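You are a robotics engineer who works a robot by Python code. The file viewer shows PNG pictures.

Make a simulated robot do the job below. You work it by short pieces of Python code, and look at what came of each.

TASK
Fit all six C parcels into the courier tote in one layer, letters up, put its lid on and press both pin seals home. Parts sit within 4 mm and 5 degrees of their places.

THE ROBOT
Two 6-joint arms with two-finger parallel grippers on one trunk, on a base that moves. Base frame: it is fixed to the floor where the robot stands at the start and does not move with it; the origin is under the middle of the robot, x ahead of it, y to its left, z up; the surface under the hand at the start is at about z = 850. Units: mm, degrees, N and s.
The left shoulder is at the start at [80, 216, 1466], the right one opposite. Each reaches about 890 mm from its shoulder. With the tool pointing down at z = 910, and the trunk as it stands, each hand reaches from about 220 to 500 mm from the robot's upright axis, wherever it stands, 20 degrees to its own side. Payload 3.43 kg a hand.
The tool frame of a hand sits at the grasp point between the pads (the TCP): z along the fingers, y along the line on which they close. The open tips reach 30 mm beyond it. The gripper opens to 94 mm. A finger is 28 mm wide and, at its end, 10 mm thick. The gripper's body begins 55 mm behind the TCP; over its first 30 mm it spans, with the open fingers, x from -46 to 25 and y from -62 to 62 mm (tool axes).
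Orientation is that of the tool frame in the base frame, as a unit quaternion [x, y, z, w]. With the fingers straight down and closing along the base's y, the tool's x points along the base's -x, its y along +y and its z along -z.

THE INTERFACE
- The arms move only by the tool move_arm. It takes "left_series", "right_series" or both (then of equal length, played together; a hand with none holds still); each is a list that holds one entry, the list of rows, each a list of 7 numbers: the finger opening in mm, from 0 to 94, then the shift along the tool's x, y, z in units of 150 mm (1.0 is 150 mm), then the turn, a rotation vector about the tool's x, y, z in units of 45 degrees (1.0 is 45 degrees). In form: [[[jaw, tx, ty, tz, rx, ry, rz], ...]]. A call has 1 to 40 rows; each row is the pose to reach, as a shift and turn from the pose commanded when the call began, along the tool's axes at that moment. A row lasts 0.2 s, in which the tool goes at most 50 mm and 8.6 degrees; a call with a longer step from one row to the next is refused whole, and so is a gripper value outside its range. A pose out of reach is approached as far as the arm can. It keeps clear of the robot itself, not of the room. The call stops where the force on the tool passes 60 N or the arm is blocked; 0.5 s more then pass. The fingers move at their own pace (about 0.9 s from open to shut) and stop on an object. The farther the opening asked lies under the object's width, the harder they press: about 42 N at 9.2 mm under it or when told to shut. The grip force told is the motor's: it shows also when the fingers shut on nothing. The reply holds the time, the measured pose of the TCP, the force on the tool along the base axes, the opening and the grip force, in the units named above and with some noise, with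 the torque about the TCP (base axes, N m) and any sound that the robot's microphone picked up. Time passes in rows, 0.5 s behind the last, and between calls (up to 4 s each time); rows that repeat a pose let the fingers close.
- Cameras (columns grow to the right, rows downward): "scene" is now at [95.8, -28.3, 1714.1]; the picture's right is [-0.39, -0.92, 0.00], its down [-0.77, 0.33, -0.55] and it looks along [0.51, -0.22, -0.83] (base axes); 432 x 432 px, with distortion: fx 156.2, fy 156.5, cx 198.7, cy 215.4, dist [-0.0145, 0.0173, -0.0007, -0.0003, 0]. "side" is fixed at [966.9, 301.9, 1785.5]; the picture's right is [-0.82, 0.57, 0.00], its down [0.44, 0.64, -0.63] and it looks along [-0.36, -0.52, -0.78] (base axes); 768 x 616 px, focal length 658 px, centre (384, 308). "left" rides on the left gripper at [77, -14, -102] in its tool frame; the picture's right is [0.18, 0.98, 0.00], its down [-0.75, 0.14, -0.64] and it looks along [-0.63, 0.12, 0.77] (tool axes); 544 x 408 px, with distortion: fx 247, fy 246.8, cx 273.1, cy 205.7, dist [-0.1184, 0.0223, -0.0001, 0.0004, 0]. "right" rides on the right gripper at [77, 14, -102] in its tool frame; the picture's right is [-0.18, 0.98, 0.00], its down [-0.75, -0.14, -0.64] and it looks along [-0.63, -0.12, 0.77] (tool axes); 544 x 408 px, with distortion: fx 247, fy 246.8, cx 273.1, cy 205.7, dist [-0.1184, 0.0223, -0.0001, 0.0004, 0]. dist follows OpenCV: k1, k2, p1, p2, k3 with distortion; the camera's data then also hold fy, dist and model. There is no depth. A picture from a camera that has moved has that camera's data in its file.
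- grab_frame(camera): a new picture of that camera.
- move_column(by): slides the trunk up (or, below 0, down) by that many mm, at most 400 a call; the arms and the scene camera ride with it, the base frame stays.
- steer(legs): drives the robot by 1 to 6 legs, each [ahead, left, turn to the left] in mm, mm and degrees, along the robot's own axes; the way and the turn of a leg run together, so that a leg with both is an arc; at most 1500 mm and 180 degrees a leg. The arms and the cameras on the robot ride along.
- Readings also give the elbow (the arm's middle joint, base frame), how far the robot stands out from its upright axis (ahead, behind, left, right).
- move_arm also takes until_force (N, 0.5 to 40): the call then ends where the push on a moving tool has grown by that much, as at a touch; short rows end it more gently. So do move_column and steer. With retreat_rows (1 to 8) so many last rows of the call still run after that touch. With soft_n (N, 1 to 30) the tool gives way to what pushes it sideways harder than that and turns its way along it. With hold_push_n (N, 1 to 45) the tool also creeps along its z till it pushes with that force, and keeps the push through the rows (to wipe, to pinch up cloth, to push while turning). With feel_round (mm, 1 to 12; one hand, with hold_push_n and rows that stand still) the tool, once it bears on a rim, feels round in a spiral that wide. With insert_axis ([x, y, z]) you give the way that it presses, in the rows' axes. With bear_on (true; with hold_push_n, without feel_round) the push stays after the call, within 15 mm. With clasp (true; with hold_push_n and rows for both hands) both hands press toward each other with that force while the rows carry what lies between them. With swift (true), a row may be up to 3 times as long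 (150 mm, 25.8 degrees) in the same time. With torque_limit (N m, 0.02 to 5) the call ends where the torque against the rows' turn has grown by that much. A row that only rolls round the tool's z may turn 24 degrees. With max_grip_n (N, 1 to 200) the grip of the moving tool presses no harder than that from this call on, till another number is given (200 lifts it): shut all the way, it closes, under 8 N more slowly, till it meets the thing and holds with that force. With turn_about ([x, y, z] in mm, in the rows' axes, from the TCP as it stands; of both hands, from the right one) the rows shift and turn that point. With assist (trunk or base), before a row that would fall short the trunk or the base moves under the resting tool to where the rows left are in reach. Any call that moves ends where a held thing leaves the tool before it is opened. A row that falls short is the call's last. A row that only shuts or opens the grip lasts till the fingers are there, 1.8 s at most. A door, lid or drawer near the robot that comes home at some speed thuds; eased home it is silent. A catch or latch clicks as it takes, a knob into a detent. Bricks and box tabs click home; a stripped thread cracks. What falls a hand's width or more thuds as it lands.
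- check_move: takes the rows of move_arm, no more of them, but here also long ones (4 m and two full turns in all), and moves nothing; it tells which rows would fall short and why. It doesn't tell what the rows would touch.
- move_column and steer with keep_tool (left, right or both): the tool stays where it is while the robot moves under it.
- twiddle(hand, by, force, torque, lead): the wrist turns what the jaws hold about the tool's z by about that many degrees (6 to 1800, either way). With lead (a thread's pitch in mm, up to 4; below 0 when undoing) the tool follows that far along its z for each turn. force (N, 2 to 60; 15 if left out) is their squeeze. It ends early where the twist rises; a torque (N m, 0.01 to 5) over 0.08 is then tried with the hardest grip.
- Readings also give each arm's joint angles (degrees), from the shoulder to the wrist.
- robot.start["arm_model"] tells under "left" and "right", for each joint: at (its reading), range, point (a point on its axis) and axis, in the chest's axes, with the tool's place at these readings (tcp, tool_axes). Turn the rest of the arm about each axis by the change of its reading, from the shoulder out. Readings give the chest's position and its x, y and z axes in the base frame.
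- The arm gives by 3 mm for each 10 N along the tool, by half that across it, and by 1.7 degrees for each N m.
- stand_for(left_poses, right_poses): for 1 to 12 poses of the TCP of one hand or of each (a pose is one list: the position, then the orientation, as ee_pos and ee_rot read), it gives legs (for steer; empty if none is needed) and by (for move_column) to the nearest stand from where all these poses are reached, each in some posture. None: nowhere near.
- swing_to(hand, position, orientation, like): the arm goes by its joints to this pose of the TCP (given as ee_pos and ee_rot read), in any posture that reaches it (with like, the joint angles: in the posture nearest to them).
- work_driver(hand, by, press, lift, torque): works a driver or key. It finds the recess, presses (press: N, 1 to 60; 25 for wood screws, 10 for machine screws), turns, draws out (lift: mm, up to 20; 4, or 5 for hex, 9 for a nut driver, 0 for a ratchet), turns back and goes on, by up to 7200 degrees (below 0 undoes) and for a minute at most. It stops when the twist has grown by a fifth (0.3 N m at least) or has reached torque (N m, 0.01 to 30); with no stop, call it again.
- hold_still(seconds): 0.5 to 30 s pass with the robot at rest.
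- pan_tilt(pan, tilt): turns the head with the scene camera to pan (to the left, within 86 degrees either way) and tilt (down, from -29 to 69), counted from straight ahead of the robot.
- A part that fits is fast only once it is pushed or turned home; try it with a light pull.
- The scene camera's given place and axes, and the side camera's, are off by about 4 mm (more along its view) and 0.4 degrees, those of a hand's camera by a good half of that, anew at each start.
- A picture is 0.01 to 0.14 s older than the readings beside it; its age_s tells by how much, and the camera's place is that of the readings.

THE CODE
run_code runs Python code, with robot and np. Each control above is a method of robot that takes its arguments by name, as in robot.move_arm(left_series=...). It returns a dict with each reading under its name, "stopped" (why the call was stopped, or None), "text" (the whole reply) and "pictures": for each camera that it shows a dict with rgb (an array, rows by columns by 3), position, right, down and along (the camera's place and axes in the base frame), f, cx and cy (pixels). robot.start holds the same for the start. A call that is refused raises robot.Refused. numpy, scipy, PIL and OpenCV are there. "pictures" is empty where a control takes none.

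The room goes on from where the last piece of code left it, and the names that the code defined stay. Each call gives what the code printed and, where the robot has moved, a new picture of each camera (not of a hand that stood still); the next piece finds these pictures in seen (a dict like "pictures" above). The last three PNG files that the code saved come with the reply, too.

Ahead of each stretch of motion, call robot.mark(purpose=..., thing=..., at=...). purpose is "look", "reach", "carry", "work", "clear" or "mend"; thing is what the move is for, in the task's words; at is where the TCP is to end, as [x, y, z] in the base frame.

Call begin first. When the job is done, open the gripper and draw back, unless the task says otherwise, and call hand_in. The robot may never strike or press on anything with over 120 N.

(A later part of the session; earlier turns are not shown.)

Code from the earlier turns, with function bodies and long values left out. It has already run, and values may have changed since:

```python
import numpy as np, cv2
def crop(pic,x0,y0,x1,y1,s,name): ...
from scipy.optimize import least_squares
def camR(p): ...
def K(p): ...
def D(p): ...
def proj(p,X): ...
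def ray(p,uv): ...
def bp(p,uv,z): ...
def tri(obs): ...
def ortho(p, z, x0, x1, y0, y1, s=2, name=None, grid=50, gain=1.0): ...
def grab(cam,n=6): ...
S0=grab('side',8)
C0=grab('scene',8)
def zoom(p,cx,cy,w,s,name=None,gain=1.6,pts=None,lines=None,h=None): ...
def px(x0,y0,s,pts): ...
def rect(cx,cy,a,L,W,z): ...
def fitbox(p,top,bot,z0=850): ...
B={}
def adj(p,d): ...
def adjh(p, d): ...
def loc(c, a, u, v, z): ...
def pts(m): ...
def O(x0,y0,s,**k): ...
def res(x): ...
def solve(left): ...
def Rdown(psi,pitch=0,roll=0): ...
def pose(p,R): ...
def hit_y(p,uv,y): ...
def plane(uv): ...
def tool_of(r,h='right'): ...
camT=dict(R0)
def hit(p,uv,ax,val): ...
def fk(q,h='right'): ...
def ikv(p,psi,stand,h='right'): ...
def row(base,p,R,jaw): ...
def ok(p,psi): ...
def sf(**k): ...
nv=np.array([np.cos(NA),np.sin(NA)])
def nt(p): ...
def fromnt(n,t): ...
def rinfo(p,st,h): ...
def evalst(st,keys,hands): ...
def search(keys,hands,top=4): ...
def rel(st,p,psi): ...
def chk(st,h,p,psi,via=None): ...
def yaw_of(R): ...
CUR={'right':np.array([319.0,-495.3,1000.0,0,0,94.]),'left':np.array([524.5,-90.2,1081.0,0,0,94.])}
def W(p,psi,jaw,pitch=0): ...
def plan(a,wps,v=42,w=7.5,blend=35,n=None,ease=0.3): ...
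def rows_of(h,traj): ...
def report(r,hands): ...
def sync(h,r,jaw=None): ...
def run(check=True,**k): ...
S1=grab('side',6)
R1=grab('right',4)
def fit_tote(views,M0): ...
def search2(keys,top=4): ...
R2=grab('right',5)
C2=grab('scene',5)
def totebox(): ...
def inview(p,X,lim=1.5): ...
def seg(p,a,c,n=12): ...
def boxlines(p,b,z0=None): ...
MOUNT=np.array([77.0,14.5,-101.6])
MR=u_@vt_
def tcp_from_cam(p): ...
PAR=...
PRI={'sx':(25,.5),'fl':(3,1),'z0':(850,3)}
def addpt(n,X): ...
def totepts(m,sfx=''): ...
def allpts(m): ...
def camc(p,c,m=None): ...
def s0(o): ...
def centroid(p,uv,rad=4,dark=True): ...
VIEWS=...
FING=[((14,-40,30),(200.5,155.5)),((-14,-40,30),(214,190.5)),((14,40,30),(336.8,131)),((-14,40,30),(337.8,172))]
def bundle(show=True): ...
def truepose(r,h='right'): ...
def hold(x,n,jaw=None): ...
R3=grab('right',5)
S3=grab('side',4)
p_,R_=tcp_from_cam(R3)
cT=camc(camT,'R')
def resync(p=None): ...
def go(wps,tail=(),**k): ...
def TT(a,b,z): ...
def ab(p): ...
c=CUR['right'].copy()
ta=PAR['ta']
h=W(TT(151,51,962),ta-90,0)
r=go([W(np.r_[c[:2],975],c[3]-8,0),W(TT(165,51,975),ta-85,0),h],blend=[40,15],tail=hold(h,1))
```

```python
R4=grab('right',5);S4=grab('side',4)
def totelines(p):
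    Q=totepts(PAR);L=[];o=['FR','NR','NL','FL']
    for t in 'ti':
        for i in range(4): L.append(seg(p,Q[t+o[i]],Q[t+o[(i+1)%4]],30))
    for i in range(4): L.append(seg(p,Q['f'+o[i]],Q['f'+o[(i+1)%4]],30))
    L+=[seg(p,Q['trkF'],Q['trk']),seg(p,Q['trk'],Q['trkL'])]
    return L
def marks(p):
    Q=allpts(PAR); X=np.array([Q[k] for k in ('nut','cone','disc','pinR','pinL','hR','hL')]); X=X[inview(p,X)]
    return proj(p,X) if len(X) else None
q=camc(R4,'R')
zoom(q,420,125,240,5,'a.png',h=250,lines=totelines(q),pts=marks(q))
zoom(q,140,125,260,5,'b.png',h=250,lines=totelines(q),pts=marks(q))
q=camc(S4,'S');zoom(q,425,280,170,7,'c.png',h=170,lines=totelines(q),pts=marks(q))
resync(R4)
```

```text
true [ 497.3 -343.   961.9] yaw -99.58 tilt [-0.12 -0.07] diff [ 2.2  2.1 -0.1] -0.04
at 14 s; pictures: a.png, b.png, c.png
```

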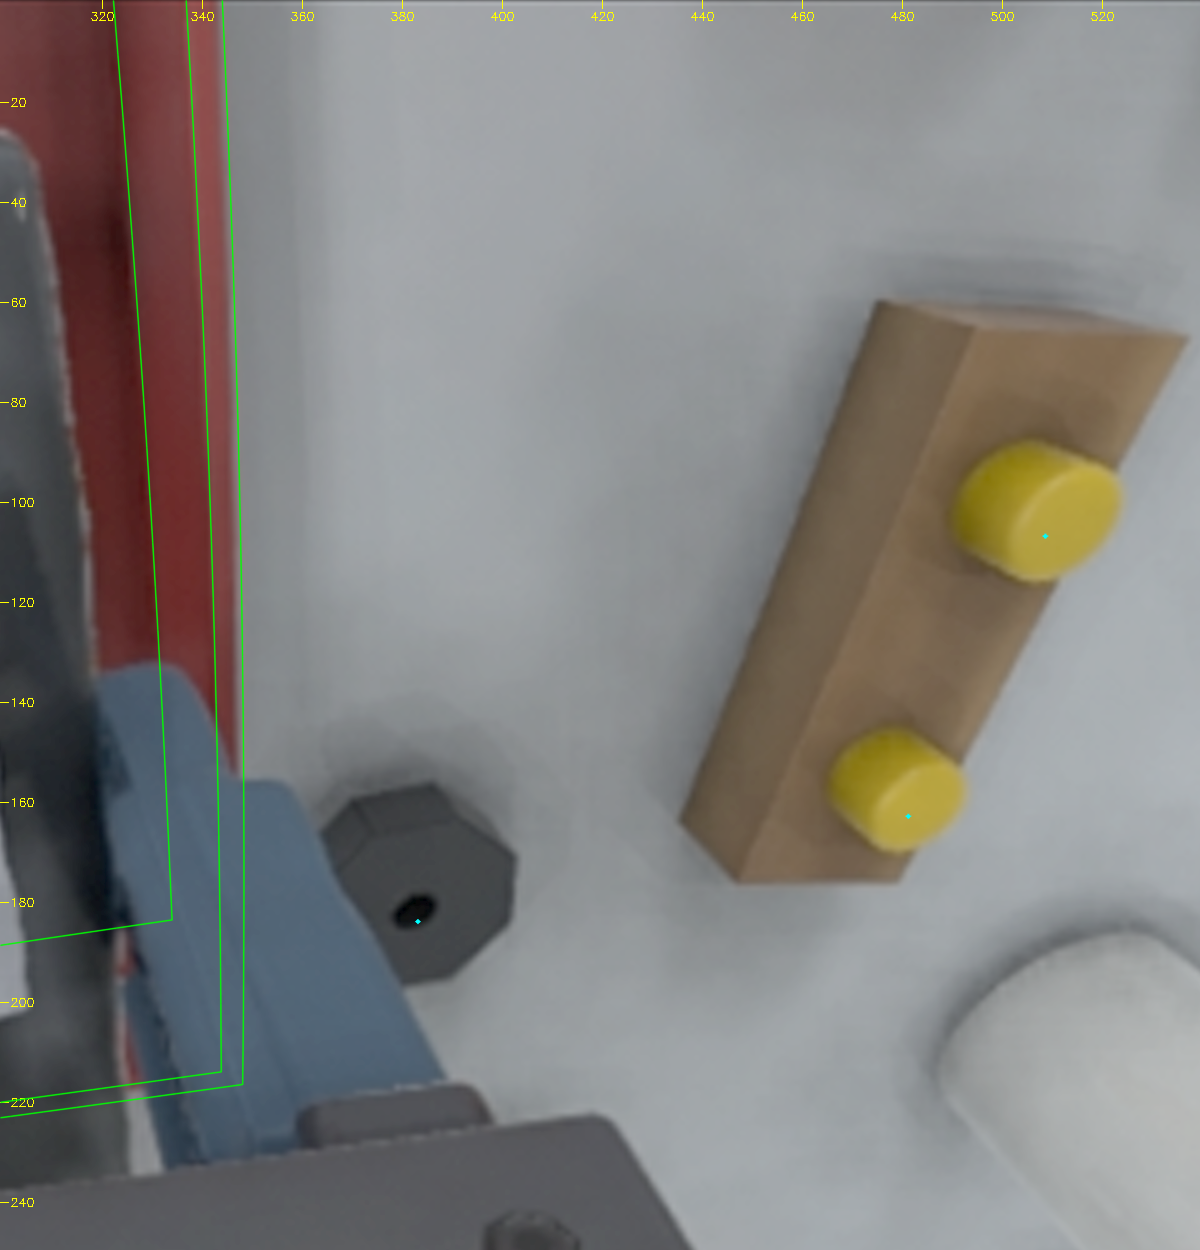

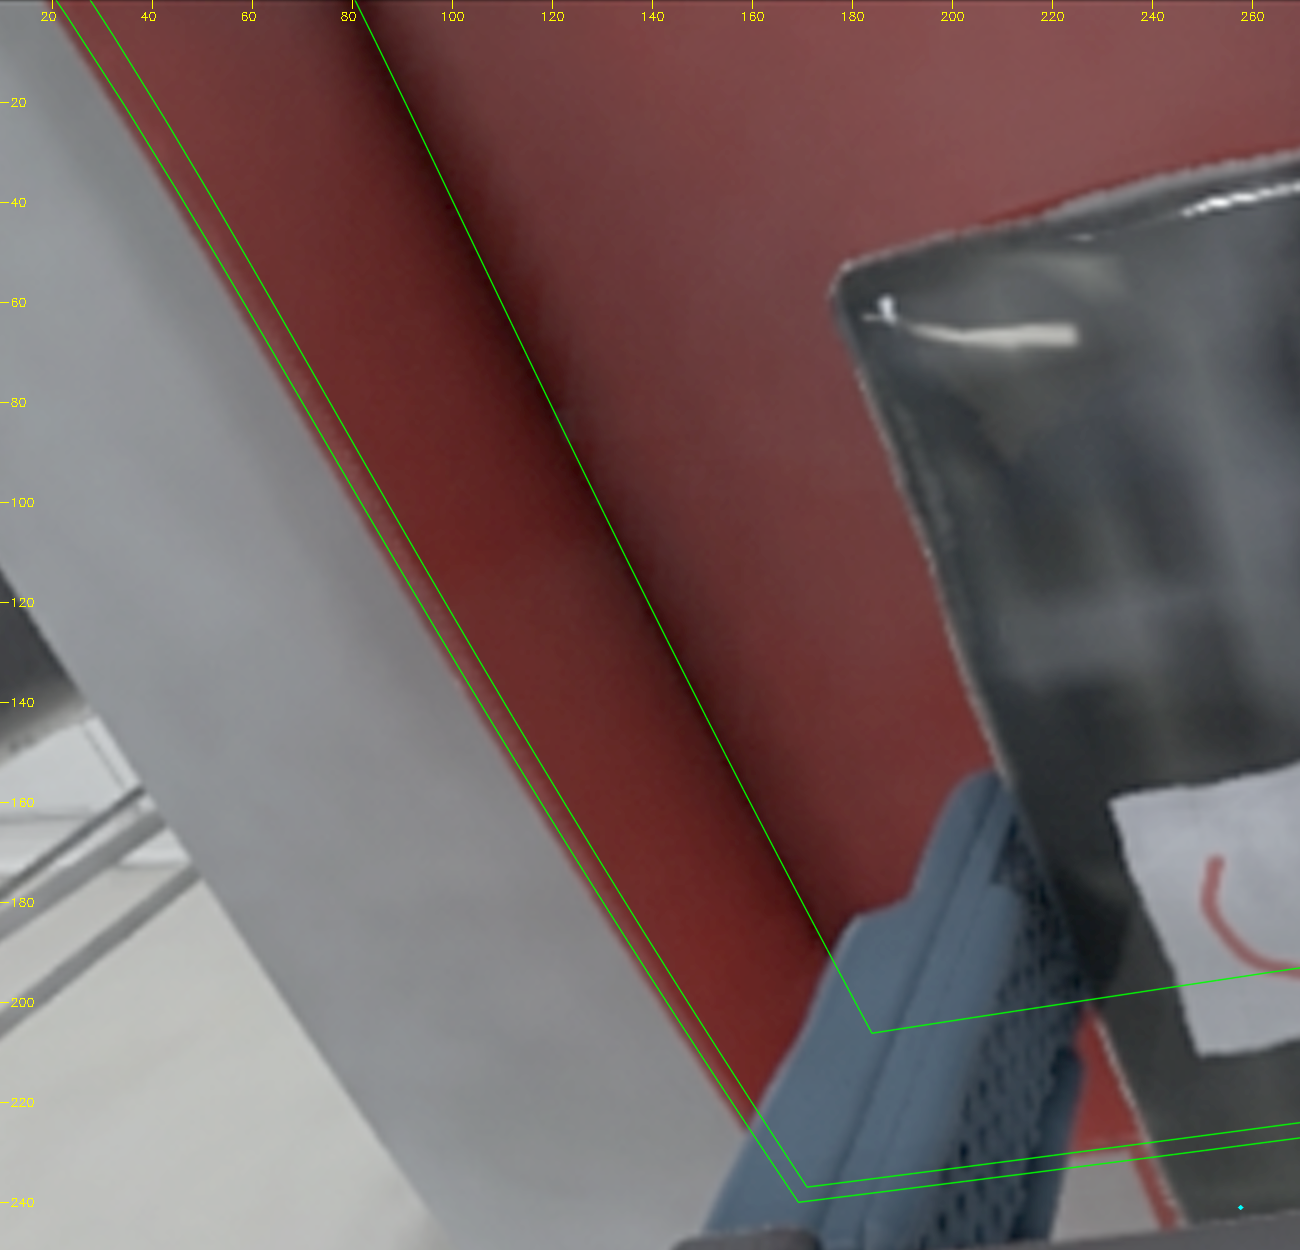

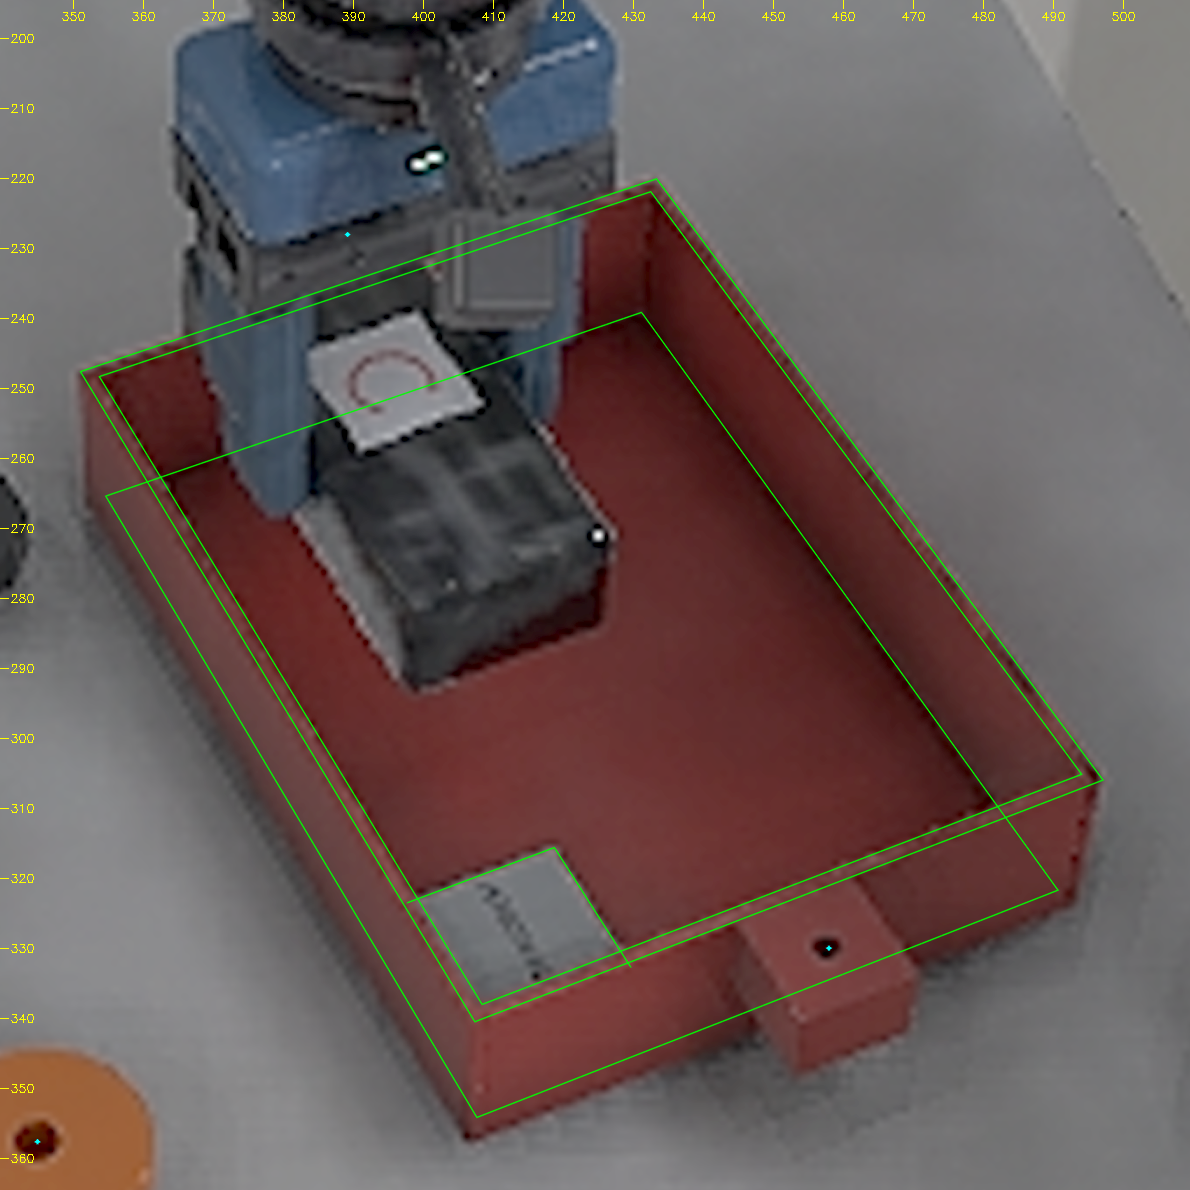

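```python
from scipy.ndimage import map_coordinates, gaussian_filter
def feat(p,kind):
    im=p['rgb'].astype(float)
    return {'red':im[...,0]-(im[...,1]+im[...,2])/2,'lum':im.mean(2),'gb':(im[...,1]+im[...,2])/2,'r':im[...,0]}[kind]
def find_edge(q,A,Bq,kind,n=14,rad=3.5,t0=0.05,t1=0.95,thr=3,pol=0,inside=None,box=None):
    F=gaussian_filter(feat(q,kind),0.6); out=[]; H_,W_=F.shape
    for t in np.linspace(t0,t1,n):
        X=A+(Bq-A)*t
        if not inview(q,X,1.7)[0]: continue
        u,u2=proj(q,[X,X+(Bq-A)*0.002]); d=(u2-u)/np.linalg.norm(u2-u); nr=np.array([-d[1],d[0]])
        if inside is not None and nr@(proj(q,X+(inside-X)*0.02)[0]-u)<0: nr=-nr
        if not(5<u[0]<W_-6 and 5<u[1]<H_-6): continue
        if box and not(box[0]<u[0]<box[1] and box[2]<u[1]<box[3]): continue
        s=np.arange(-rad-1,rad+1.01,.25)
        pr=np.mean([map_coordinates(F,(u+k*d+s[:,None]*nr)[:,::-1].T,order=3,mode='nearest',prefilter=False) for k in(-2,-1,0,1,2)],0)
        g=np.gradient(pr,s); g=g*pol if pol else np.abs(g); i=np.argmax(g[4:-4])+4
        if g[i]<thr or i in(4,len(s)-5): continue
        w=np.clip(g-0.6*g[i],0,None)*(np.abs(s-s[i])<1.6); out.append(u+nr*(w@s/w.sum()))
    return np.array(out).reshape(-1,2)
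def linres(q,A,Bq,nrm):
    R=camR(q); n=np.cross(R@(A-q['position']),R@(Bq-q['position'])); n/=np.hypot(n[0],n[1]); return (nrm@n)*q['f']
def norm_pts(p,uv):
    d=ray(p,uv)@camR(p).T; return d/d[:,2:]
LINES={}  # view index -> list of (A,B,normalised points,sigma)
def addline(vi,a,b,kind,sg=.5,**k):
    p,c=VIEWS[vi][:2]; q=viewcam(vi); Q=allpts(PAR)
    uv=find_edge(q,Q[a],Q[b],kind,**k)
    if len(uv): nr=norm_pts(p,uv); LINES.setdefault(vi,[]).append((a,b,nr,sg*max(1,np.sqrt(len(uv)/3)))); print(vi,a,b,np.round(linres(q,Q[a],Q[b],nr),1))
def viewcam(vi,m=None):
    m=m or PAR; p,c=VIEWS[vi][:2]; q=camc(p,c,m)
    if 'V%d_0'%vi in m: q=adj(q,np.array([m['V%d_%d'%(vi,i)] for i in range(6)]))
    return q
def addview(p,c,o,sg=.5,sp=0.9):
    VIEWS.append((p,c,o,sg)); vi=len(VIEWS)-1
    if c!='S': freeview(vi,sp)
    return vi
def freeview(vi,sp=0.9):
    for i in range(6): PAR['V%d_%d'%(vi,i)]=0.; PRI['V%d_%d'%(vi,i)]=(0,sp if i<3 else .1)
for vi in (1,2,5,6): freeview(vi)
def bundle(show=True,only=None,views=None):
    ks=[k for k in PAR if only is None or k in only]
    def f(x,det=False):
        m=dict(PAR); m.update(zip(ks,x));Q=allpts(m);r=[];info=[]
        for vi,(p,c,o,sg) in enumerate(VIEWS):
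            if views is not None and vi not in views: continue
            q=viewcam(vi,m)
            if o:
                e=proj(q,[Q[k] for k in o])-np.array(list(o.values())); r+=list(e.ravel()/sg)
                if det: info+=[(vi,k,np.round(v,1).tolist()) for k,v in zip(o,e) if np.abs(v).max()>2.2*sg]
            for a,b,nr,s_ in LINES.get(vi,[]):
                e=linres(q,Q[a],Q[b],nr); r+=list(e/s_)
                if det and abs(np.median(e))>.5: info.append((vi,a,b,round(float(np.median(e)),1)))
        q=camc(camT,'R',m); e=proj(q,[a for a,b in FING])-[b for a,b in FING]; r+=list(e.ravel()/1.2)
        r+=[(m[k]-a)/b for k,(a,b) in PRI.items()]
        return info if det else np.array(r)
    s=least_squares(f,[PAR[k] for k in ks],loss='soft_l1',f_scale=1.5); PAR.update(dict(zip(ks,s.x)))
    sd=np.sqrt(np.diag(np.linalg.pinv(s.jac.T@s.jac)))
    if show: print(', '.join('%s %.2f(%.1f)'%(k,v,e) for k,v,e in zip(ks,s.x,sd) if only or not(k[0]=='V' and int(k[-1])>2))); print('rms',np.sqrt(np.mean(s.fun**2)),f(s.x,True))
v4=addview(R4,'R',O(300,0,5,nut=(414,911),pinL=(1062,520),pinR=(912,803)))
addline(v4,'tFR','tFL','red',box=(0,544,0,135),n=40); addline(v4,'tNR','tNL','red',box=(0,150,0,215),n=30); addline(v4,'iFR','iFL','gb',box=(0,544,0,70),n=60,thr=1,rad=2.5)
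addline(v4,'tFR','tNR','red',box=(225,234,0,300),n=60)
addline(6,'tFR','tFL','red',n=30); addline(6,'bFR','bNR','red',n=30,box=(0,544,0,75));addline(6,'iFR','iNR','r',n=30,rad=2,thr=1);addline(6,'iFR','iFL','r',n=30,rad=2,thr=1)
addline(5,'tFR','tFL','red',box=(445,544,0,300),n=24);addline(5,'bNR','bNL','red',n=16);addline(5,'tFR','tNR','red',box=(0,544,130,175),n=30);addline(5,'iFR','iNR','r',box=(0,544,130,165),n=30,rad=2,thr=1)
for a,b,k in [('tFR','tNR',dict(t1=.38)),('tFR','tNR',dict(t0=.65)),('tNR','tNL',{}),('bFR','bFL',{}),('bFL','bNL',dict(t1=.4)),('bFL','bNL',dict(t0=.8))]: addline(3,a,b,'red',n=6,rad=2,sg=.35,**k)
bundle()
```

```text
8 tFR tFL [-1.3 -1.2 -1.  -0.9 -1.  -1.1 -1.1 -1.2 -1.3 -1.2 -1.4 -1.3 -1.2 -1.2]
8 tNR tNL [-1.3 -1.4 -1.4 -1.4 -1.5 -1.6 -1.5 -1.6 -1.7 -1.8 -1.9 -1.8 -2.  -2.
 -2.1 -2.  -2.1 -2.2 -2.2 -2.3 -2.3]
8 iFR iFL [-0.5 -0.4 -0.6 -0.7 -0.6 -0.4 -0.7 -0.6 -0.5 -0.7]
8 tFR tNR [2.1 2.1 2.  1.7]
6 tFR tFL [0.3 0.2 0.1 0.1 0.2 0.2 0.2 0.2]
6 bFR bNR [-1.1 -1.3 -0.8 -1.1 -1.2 -0.6 -0.9 -1.3 -0.9 -1.2]
6 iFR iNR [-1.1 -1.1 -1.2 -1.2 -1.2 -1.4 -1.3 -1.2 -1.1]
6 iFR iFL [0.5 0.6 0.6 0.6 0.7 0.6 0.7 0.7]
5 tFR tFL [0.4 0.4 0.4 0.4 0.4 0.6 0.6 0.5 0.6 0.6 0.6]
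5 bNR bNL [-0.3 -0.2 -0.3 -0.4 -0.5 -0.4 -0.5 -0.6 -0.4 -0.5 -0.6 -0.5 -0.6 -0.6]
5 tFR tNR [-0.5 -0.5 -0.4 -0.5 -0.4 -0.4 -0.3 -0.4]
5 iFR iNR [0.3 0.3 0.3 0.4 0.2 0.4]
3 tFR tNR [-0.1 -0.1 -0.1 -0.1 -0.   0.2]
3 tFR tNR [ 0.2  0.1  0.1 -0.   0.1 -0. ]
3 tNR tNL [-0.4 -0.2 -0.2 -0.3 -0.2 -0.4]
3 bFR bFL [ 0.2  0.2  0.3  0.3  0.3 -0.1]
3 bFL bNL [0.1 0.1 0.1 0.2 0.1 0.1]
3 bFL bNL [-0.  -0.  -0.1 -0.  -0.  -0.1]
tx0 439.31(0.6), ty0 -359.20(0.7), ta0 -12.18(0.1), tx 471.04(0.6), ty -301.64(0.7), ta -9.39(0.1), L 234.50(0.7), W 172.68(0.5), H 50.61(0.3), d 133.85(0.4), z0 851.71(1.1), wall 3.70(0.1), fl 3.48(0.6), lx 616.07(1.2), ly 28.02(1.4), la -10.66(0.1), lL 234.16(0.8), lW 172.67(0.7), lz 4.84(0.7), tu 73.10(0.4), tv 42.35(0.4), tz 42.10(0.6), sy1 21.08(0.3), sy2 38.47(0.5), sz -63.62(0.8), sx 24.81(0.5), S0 2.02(2.8), S1 2.50(2.8), S2 -2.70(2.8), S3 0.07(0.1), S4 -0.12(0.1), S5 0.04(0.1), R0 1.20(0.3), R1 1.04(0.6), R2 1.95(1.0), R3 0.11(0.1), R4 -0.02(0.1), R5 -0.01(0.1), L0 0.73(1.4), L1 -0.38(1.5), L2 -1.56(1.3), L3 0.11(0.2), L4 -0.07(0.1), L5 -0.02(0.1), nut.x 578.54(0.8), nut.y -432.01(0.8), nut.z 871.23(1.2), cone.x 450.36(1.0), cone.y -760.44(1.5), cone.z 879.94(1.5), disc.x 671.40(1.1), disc.y -242.97(1.1), disc.z 880.43(1.3), pinR.x 664.67(1.0), pinR.y -427.64(0.9), pinR.z 884.69(1.2), pinL.x 680.55(1.0), pinL.y -379.80(0.9), pinL.z 885.15(1.2), V1_0 -0.20(0.9), V1_1 0.07(0.9), V1_2 0.13(0.9), V2_0 -0.26(0.7), V2_1 0.29(0.7), V2_2 -0.63(0.7), V5_0 0.05(0.6), V5_1 0.31(0.6), V5_2 -0.52(0.7), V6_0 -0.23(0.6), V6_1 0.05(0.7), V6_2 1.29(0.7), V8_0 0.59(0.8), V8_1 -1.04(0.8), V8_2 -0.02(0.6)
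rms 0.5999491059320458 [(3, 'bFR', [0.1, -1.0]), (3, 'fNR', [-1.2, -0.5]), (5, 'trk', [1.2, 0.4]), (6, 'bFR', [-0.1, 2.1]), (6, 'pinL', [-0.0, 1.6])]
at 14 s; pictures: none, as the robot has not moved
```

```python
def vsync(vi):
    p=VIEWS[vi][0]; q=adj(p,np.array([PAR['V%d_%d'%(vi,i)] for i in range(6)])); resync(q); print('ab',np.round(ab(CUR['right'][:3]),1))
vsync(v4); ta=PAR['ta']
e=W(TT(156,51,901),ta-90,0)
robot.mark(purpose='carry',thing='long C parcel into the tote',at=list(e[:3]))
r=go([W(TT(151.5,51,925),ta-90,0),W(TT(156,51,912),ta-90,0),e],blend=6,v=8,tail=hold(e,2),until_force=8)
```

```text
true [ 497.9 -344.1  961.9] yaw -99.53 tilt [-0.11 -0.1 ] diff [ 0.7 -1.1  0. ] 0.04
ab [151.1  49.2]
right t 17.3 pos [ 494.4 -348.9  903.9] yaw -99.7 tilt [-0.2 -0.1] err [-0.9 -0.2  2.9] F [0.5, 0.7, -1.1] gap 59.1 grip 18.6
stopped: stopped in row 13 (right hand): the force on the tool changed by as much as was asked; the commanded pose now lies on the row's line, as far along as the tool got | chest [106.4, -177.3, 1465.1] ['left_mean force: [-0.3, 0.01, -0.11]', 'right_mean force: [-0.21, -1.28, 5.89]']
at 17 s; pictures: scene, right, side
```

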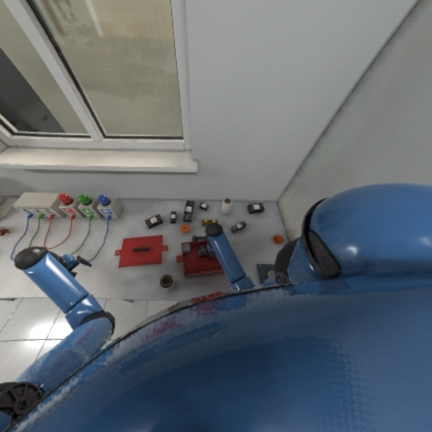

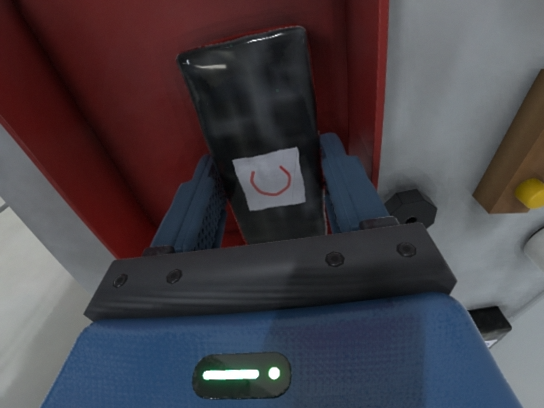

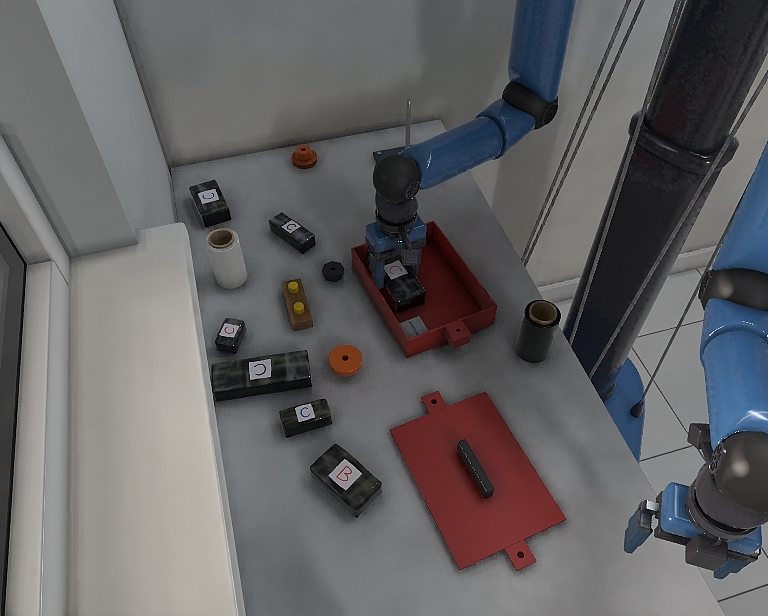

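```python
R5=grab('right',5);S5=grab('side',4)
def side_check(S):
    q=camc(S,'S'); Q=allpts(PAR); out=[]
    for a,b,k in [('tFR','tNR',dict(t0=.65)),('tNR','tNL',{}),('bFR','bFL',{}),('bFL','bNL',dict(t1=.4)),('bFL','bNL',dict(t0=.8))]:
        uv=find_edge(q,Q[a],Q[b],'red',n=6,rad=3,**k)
        if len(uv): print(a,b,np.round(linres(q,Q[a],Q[b],norm_pts(S,uv)),1))
    for k in('hL','hR'):
        u=proj(q,Q[k])[0]; print(k,np.round(centroid(S,u,3)-u,2))
side_check(S1);print();side_check(S5)
resync(R5); print(ab(CUR['right'][:3]))
v5=addview(R5,'R',{'nut':centroid(R5,(411,218),5)})
addline(v5,'tFR','tFL','red',box=(0,544,0,165),n=40); addline(v5,'tNR','tNL','red',box=(0,150,0,250),n=30)
bundle(only=['V%d_%d'%(v5,i) for i in range(6)],views=[v5]); vsync(v5)
q=viewcam(v5); zoom(q,272,140,544,2.6,'a.png',h=280,lines=totelines(q),pts=marks(q))
q=camc(S5,'S');zoom(q,410,270,130,8,'b.png',h=120,gain=2)
```

```text
tFR tNR [ 0.2  0.1  0.1 -0.   0.1 -0. ]
tNR tNL [-0.3 -0.1 -0.1 -0.1 -0.  -0.2]
bFR bFL [-0.  -0.   0.2  0.2  0.2]
bFL bNL [0.  0.  0.1 0.1 0.1 0.1]
bFL bNL [-0.  -0.  -0.1 -0.  -0.  -0.1]
hL [-0.37  0.05]
hR [-0.   -0.07]

tFR tNR [-2.7 -0.1 -0.1]
tNR tNL [-0.2  0.1 -0.  -0.1  0.  -0. ]
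bFR bFL [-0.   0.1  0.1  0.2  0.2]
bFL bNL [ 0.   0.   0.   0.1 -0.  -0. ]
bFL bNL [ 0.1  0.1  0.1  0.  -0.  -0. ]
hL [-0.41  0.02]
hR [ 0.73 -2.56]
true [ 493.5 -347.7  904.2] yaw -99.52 tilt [-0.12 -0.19] diff [-0.9  1.2  0.3] 0.13
[155.30212866  52.92102594]
9 tFR tFL [-3.6]
9 tNR tNL [-3.8 -3.8 -3.9]
V9_0 1.69(0.4), V9_1 -0.84(0.6), V9_2 -0.92(0.3), V9_3 0.00(0.1), V9_4 -0.05(0.1), V9_5 -0.01(0.1)
rms 0.5653853463291904 []
true [ 495.3 -348.5  903.3] yaw -99.53 tilt [-0.08 -0.19] diff [ 1.8 -0.8 -0.9] -0.01
ab [155.8  51. ]
at 17 s; pictures: a.png, b.png
```

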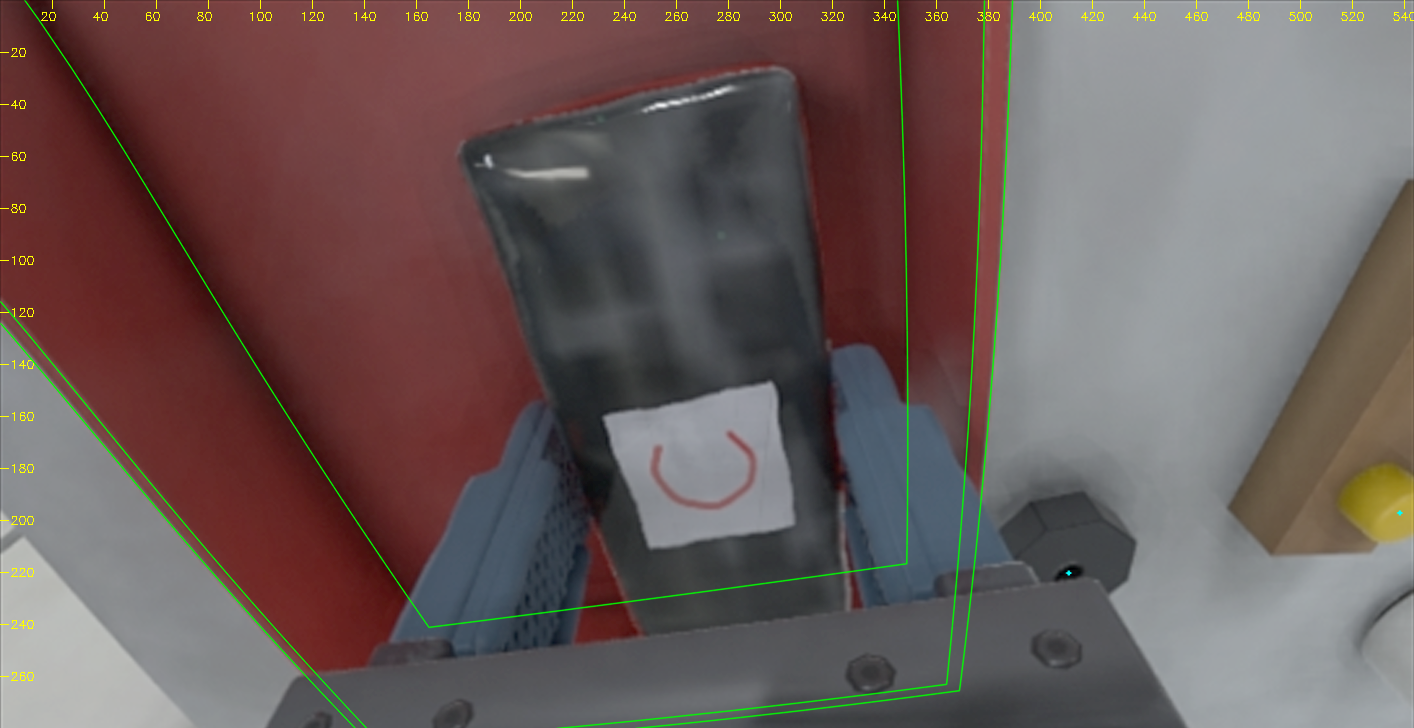

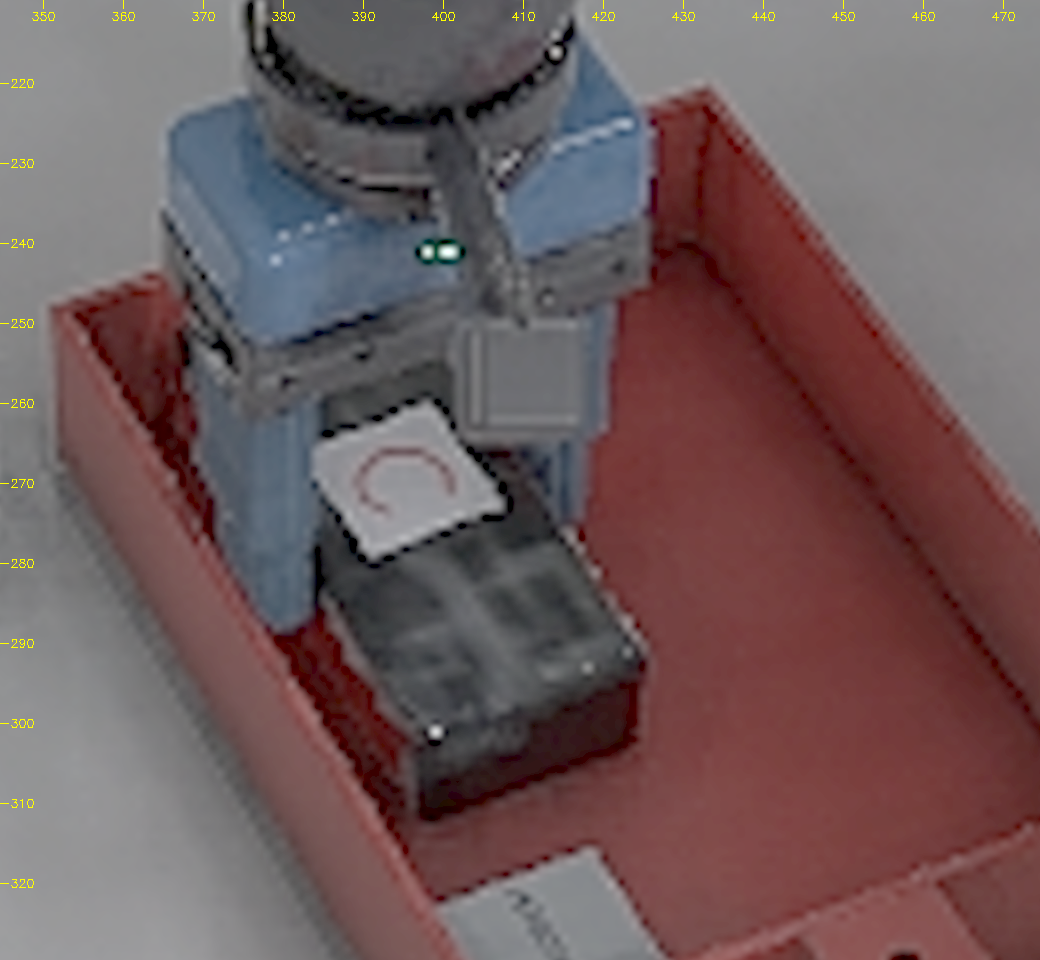

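```python
ps=ta-90
def cmdview(p):
    q=dict(p); c=CUR['right']; R=Rdown(c[3],c[4]); q['position']=c[:3]+R.apply(MOUNT); q['right'],q['down'],q['along']=R.apply(MR); return q
robot.mark(purpose='clear',thing='long C parcel in the tote',at=list(TT(156,37,941)))
c=CUR['right'].copy()
a1=W(c[:3],ps,65); top=W(TT(156,37,940),ps,90)
tr=hold(a1,1)+list(plan(a1,[W(TT(156,51,939),ps,65),top],v=20,blend=4))+hold(top,1,94)
r=run(right=tr)
robot.mark(purpose='work',thing='long C parcel flush to the far wall',at=list(TT(156,13,901)))
e=W(TT(156,12.8,901),ps,94)
tr=list(plan(CUR['right'],[W(TT(156,37,901),ps,94),W(TT(156,16,901),ps,94)],v=10,blend=5)); tr+=list(plan(tr[-1],[e],n=3))+hold(e,2)
r=run(right=tr,until_force=10)
```

```text
right t 19.1 pos [ 508.2 -352.   939.1] yaw -99.7 tilt [0. 0.] err [-0.9 -1.  -0.9] F [-0.6, 0.6, -0.3] gap 93.7 grip 0.1
stopped: None | chest [106.1, -177.4, 1465.2] []
right t 23.4 pos [ 533.  -356.8  899.8] yaw -99.7 tilt [0. 0.] err [-0.  -1.9 -1.2] F [-0.5, 0.0, -0.3] gap 93.7 grip 0.4
stopped: None | chest [106.0, -177.3, 1465.2] ['left_mean force: [0.39, 0.11, -0.09]', 'right_mean force: [-0.22, 0.2, -0.05]']
at 23 s; pictures: scene, right, side
```

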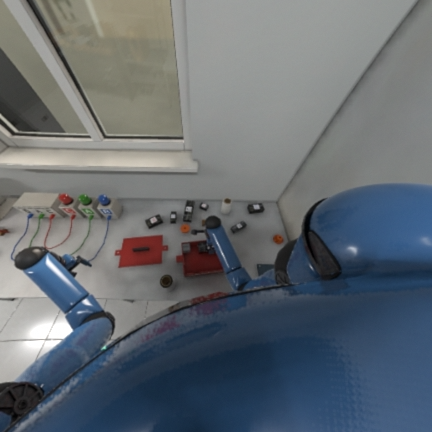

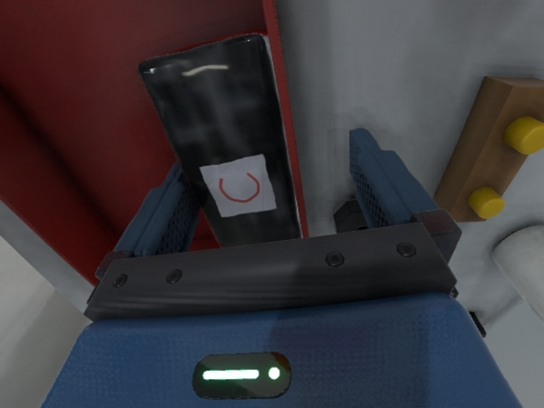

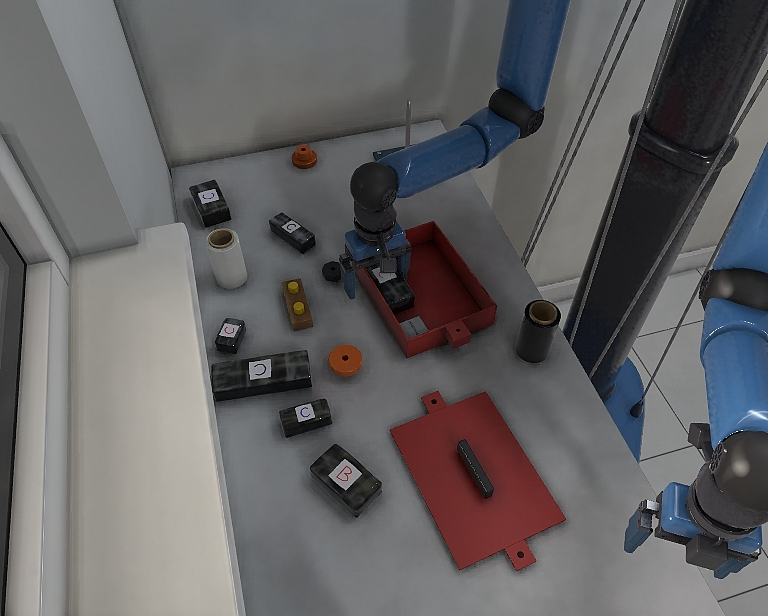

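```python
R6=cmdview(grab('right',5));S6=grab('side',4)
side_check(S6)
v6=addview(R6,'R',{},sp=.7)
addline(v6,'tFR','tFL','red',box=(0,544,0,230),n=40); addline(v6,'tNR','tNL','red',box=(0,90,0,280),n=40)
bundle(only=['V%d_%d'%(v6,i) for i in range(6)],views=[v6])
q=viewcam(v6); zoom(q,230,130,240,5,'a.png',h=260,lines=totelines(q),pts=marks(q),gain=2)
```

```text
tFR tNR [ 0.3  0.2  0.1 -0.   0.  -0. ]
tNR tNL [-0.3  0.  -0.1 -0.1 -0.  -0. ]
bFR bFL [ 0.4  0.2  0.2  0.2  0.2 -0.3]
bFL bNL [ 0.   0.1  0.   0.   0.  -0. ]
bFL bNL [0.1 0.2 0.2 0.1 0.  0. ]
hL [-0.45  0.01]
hR [-0.5   0.08]
10 tFR tFL [-0.6 -0.8 -0.9 -0.9 -0.8 -0.9 -0.9 -0.9 -0.9 -1.  -1.  -1.1 -1.1 -1.1
 -1.1 -1.1 -1.2 -1.1 -1.2]
10 tNR tNL [-2.  -1.9 -2.  -2.1 -2.1 -2.2 -2.1 -2.2 -2.3 -2.3 -2.5 -2.5 -2.5 -2.7
 -2.8]
V10_0 0.31(0.2), V10_1 -0.05(0.7), V10_2 -0.82(0.4), V10_3 0.01(0.1), V10_4 -0.06(0.1), V10_5 0.01(0.1)
rms 0.47272234444244154 []
at 23 s; pictures: a.png
```

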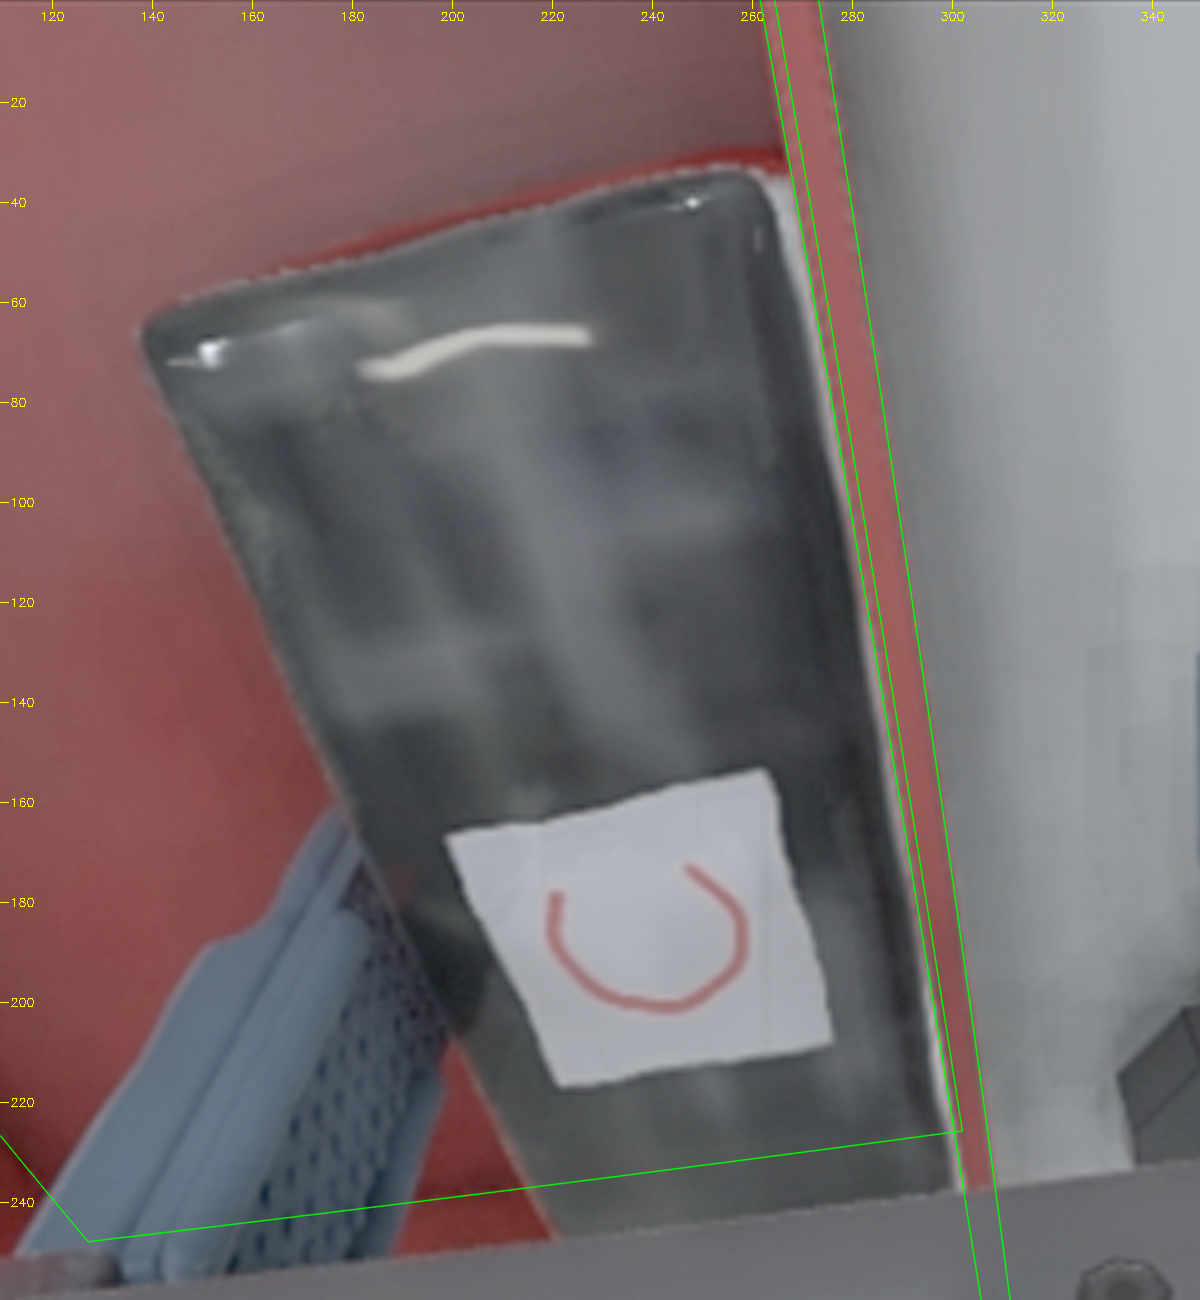

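```python
print('P2 left end a',np.round(ab(bp(q,px(110,0,5,[(160,312),(400,248),(600,192),(730,167)]),884)),1).tolist())
print('P2 near side',np.round(ab(bp(q,px(110,0,5,[(140,340),(250,590),(340,790),(470,1060),(555,1235)]),884)),1).tolist())
print('wall C2',[nt(x) for x in bp(C2,[(276.5,202.3),(240,200.5),(215,199.8),(160,198.5)],851)],'side',[nt(x) for x in bp(camc(S0,'S'),[(171,167),(175,205)],851)])
print('sill',[(np.round(x[0]),nt(x[0]),x[1]) for x in [tri([(C2,(197.5,167)),(C0,(203.5,150)),(camc(S0,'S'),(186,223))])]])
d=ray(C2,(197,171.8))[0]; t=(900-C2['position'][:2]@nv)/(d[:2]@nv); print('sill underside',C2['position']+t*d)
ST=(106.2,-177.4,6.35)
print(ikv([687,-732,975],-98.5,(*ST,1465)),ikv([687,-732,898],-98.5,(*ST,1388)))
h=W([687,-732,976],-98.5,78)
robot.mark(purpose='reach',thing='C parcel in the far right corner',at=[687,-732,898])
r=go([W(TT(156,16,903),ps,94),W(TT(156,17,975),ps,94),W([600,-570,985],-99,80),h],blend=[2,30,120],tail=hold(h,1))
```

```text
P2 left end a [[86.4, 56.5], [86.7, 33.8], [86.3, 16.1], [86.7, 5.3]]
P2 near side [[88.1, 59.4], [111.8, 59.5], [134.7, 59.7], [174.3, 59.5], [208.7, 59.6]]
wall C2 [array([ 958.1, -642.3]), array([ 964.9, -385.5]), array([ 964.7, -207.9]), array([962.3, 185.4])] side [array([ 958.1, -630.1]), array([ 959.6, -503.2])]
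sill [(array([ 827., -371., 1176.]), array([902.8, -84.8]), [array([-0.4,  1.3]), array([-0.1, -0.4]), array([-3. , -2.7])])]
sill underside [ 824.83868722 -369.77893952 1155.75976342]
{'J1': 43, 'J2': 43, 'J4': 45, 'J6': -88, 'J7': 62, 'r': 592, 'el': [432.0, -545.0, 1228.0]} {'J1': 43, 'J2': 43, 'J4': 45, 'J6': -88, 'J7': 62, 'r': 592, 'el': [432.0, -545.0, 1151.0]}
right t 26.6 pos [ 687.8 -733.8  975.2] yaw -98.7 tilt [-0.1  0.2] err [ 0.8 -1.8 -0.8] F [-0.2, 0.3, 1.0] gap 79.6 grip 0.0
stopped: None | chest [106.2, -177.6, 1465.2] []
at 27 s; pictures: scene, right, side
```

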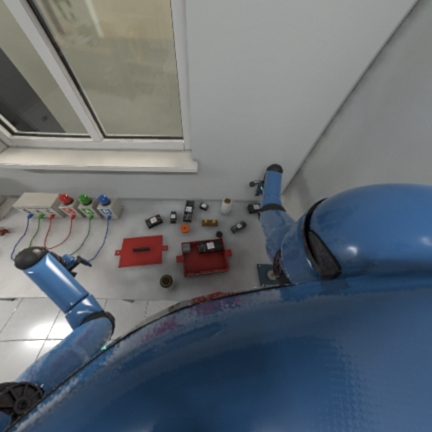

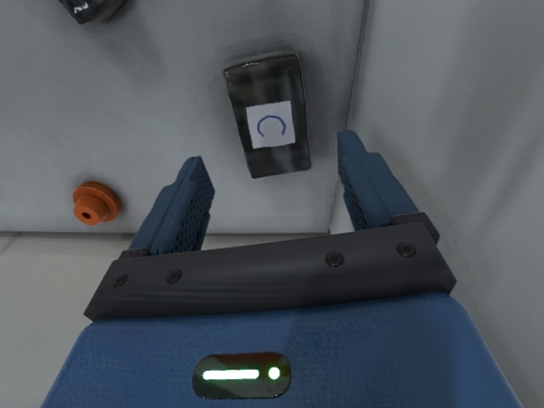

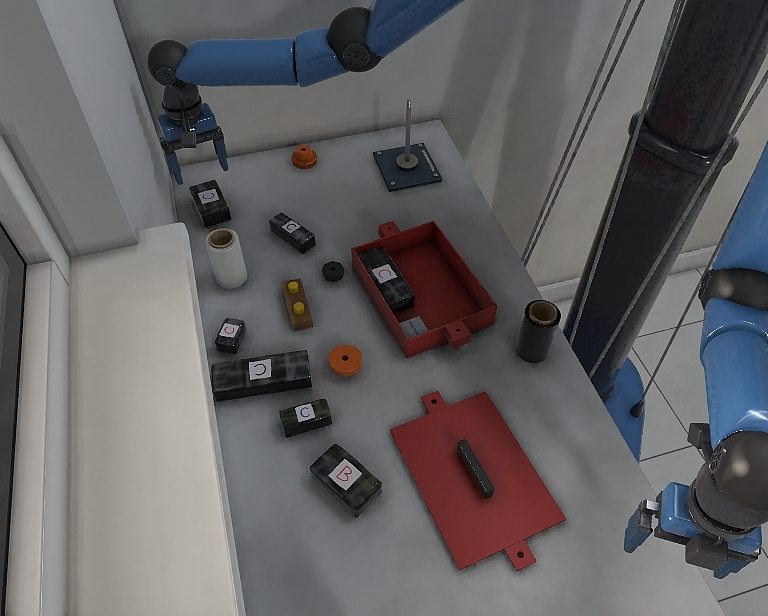

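```python
g_=grab('right',5); print(tcp_from_cam(g_)[0]); R7=cmdview(g_);S7=grab('side',4)
q=camc(R7,'R')
zoom(q,285,115,170,7,'a.png',h=160,lines=boxlines(q,B['P1']),gain=1.8)
print('cone',centroid(R7,(87,215),4),proj(q,allpts(PAR)['cone']))
print('wall',[nt(x) for x in bp(q,[(366,5),(349,115),(329,232)],851.5)])
q=camc(S7,'S');zoom(q,410,270,130,8,'b.png',h=120,gain=2)
```

```text
[ 687.95244263 -734.86698882  976.62530417]
cone [ 86.00353814 215.12359729] [[ 87.32803073 215.92593874]]
wall [array([ 957.6, -388.2]), array([ 958.1, -474.6]), array([ 960.4, -630.1])]
at 27 s; pictures: a.png, b.png
```

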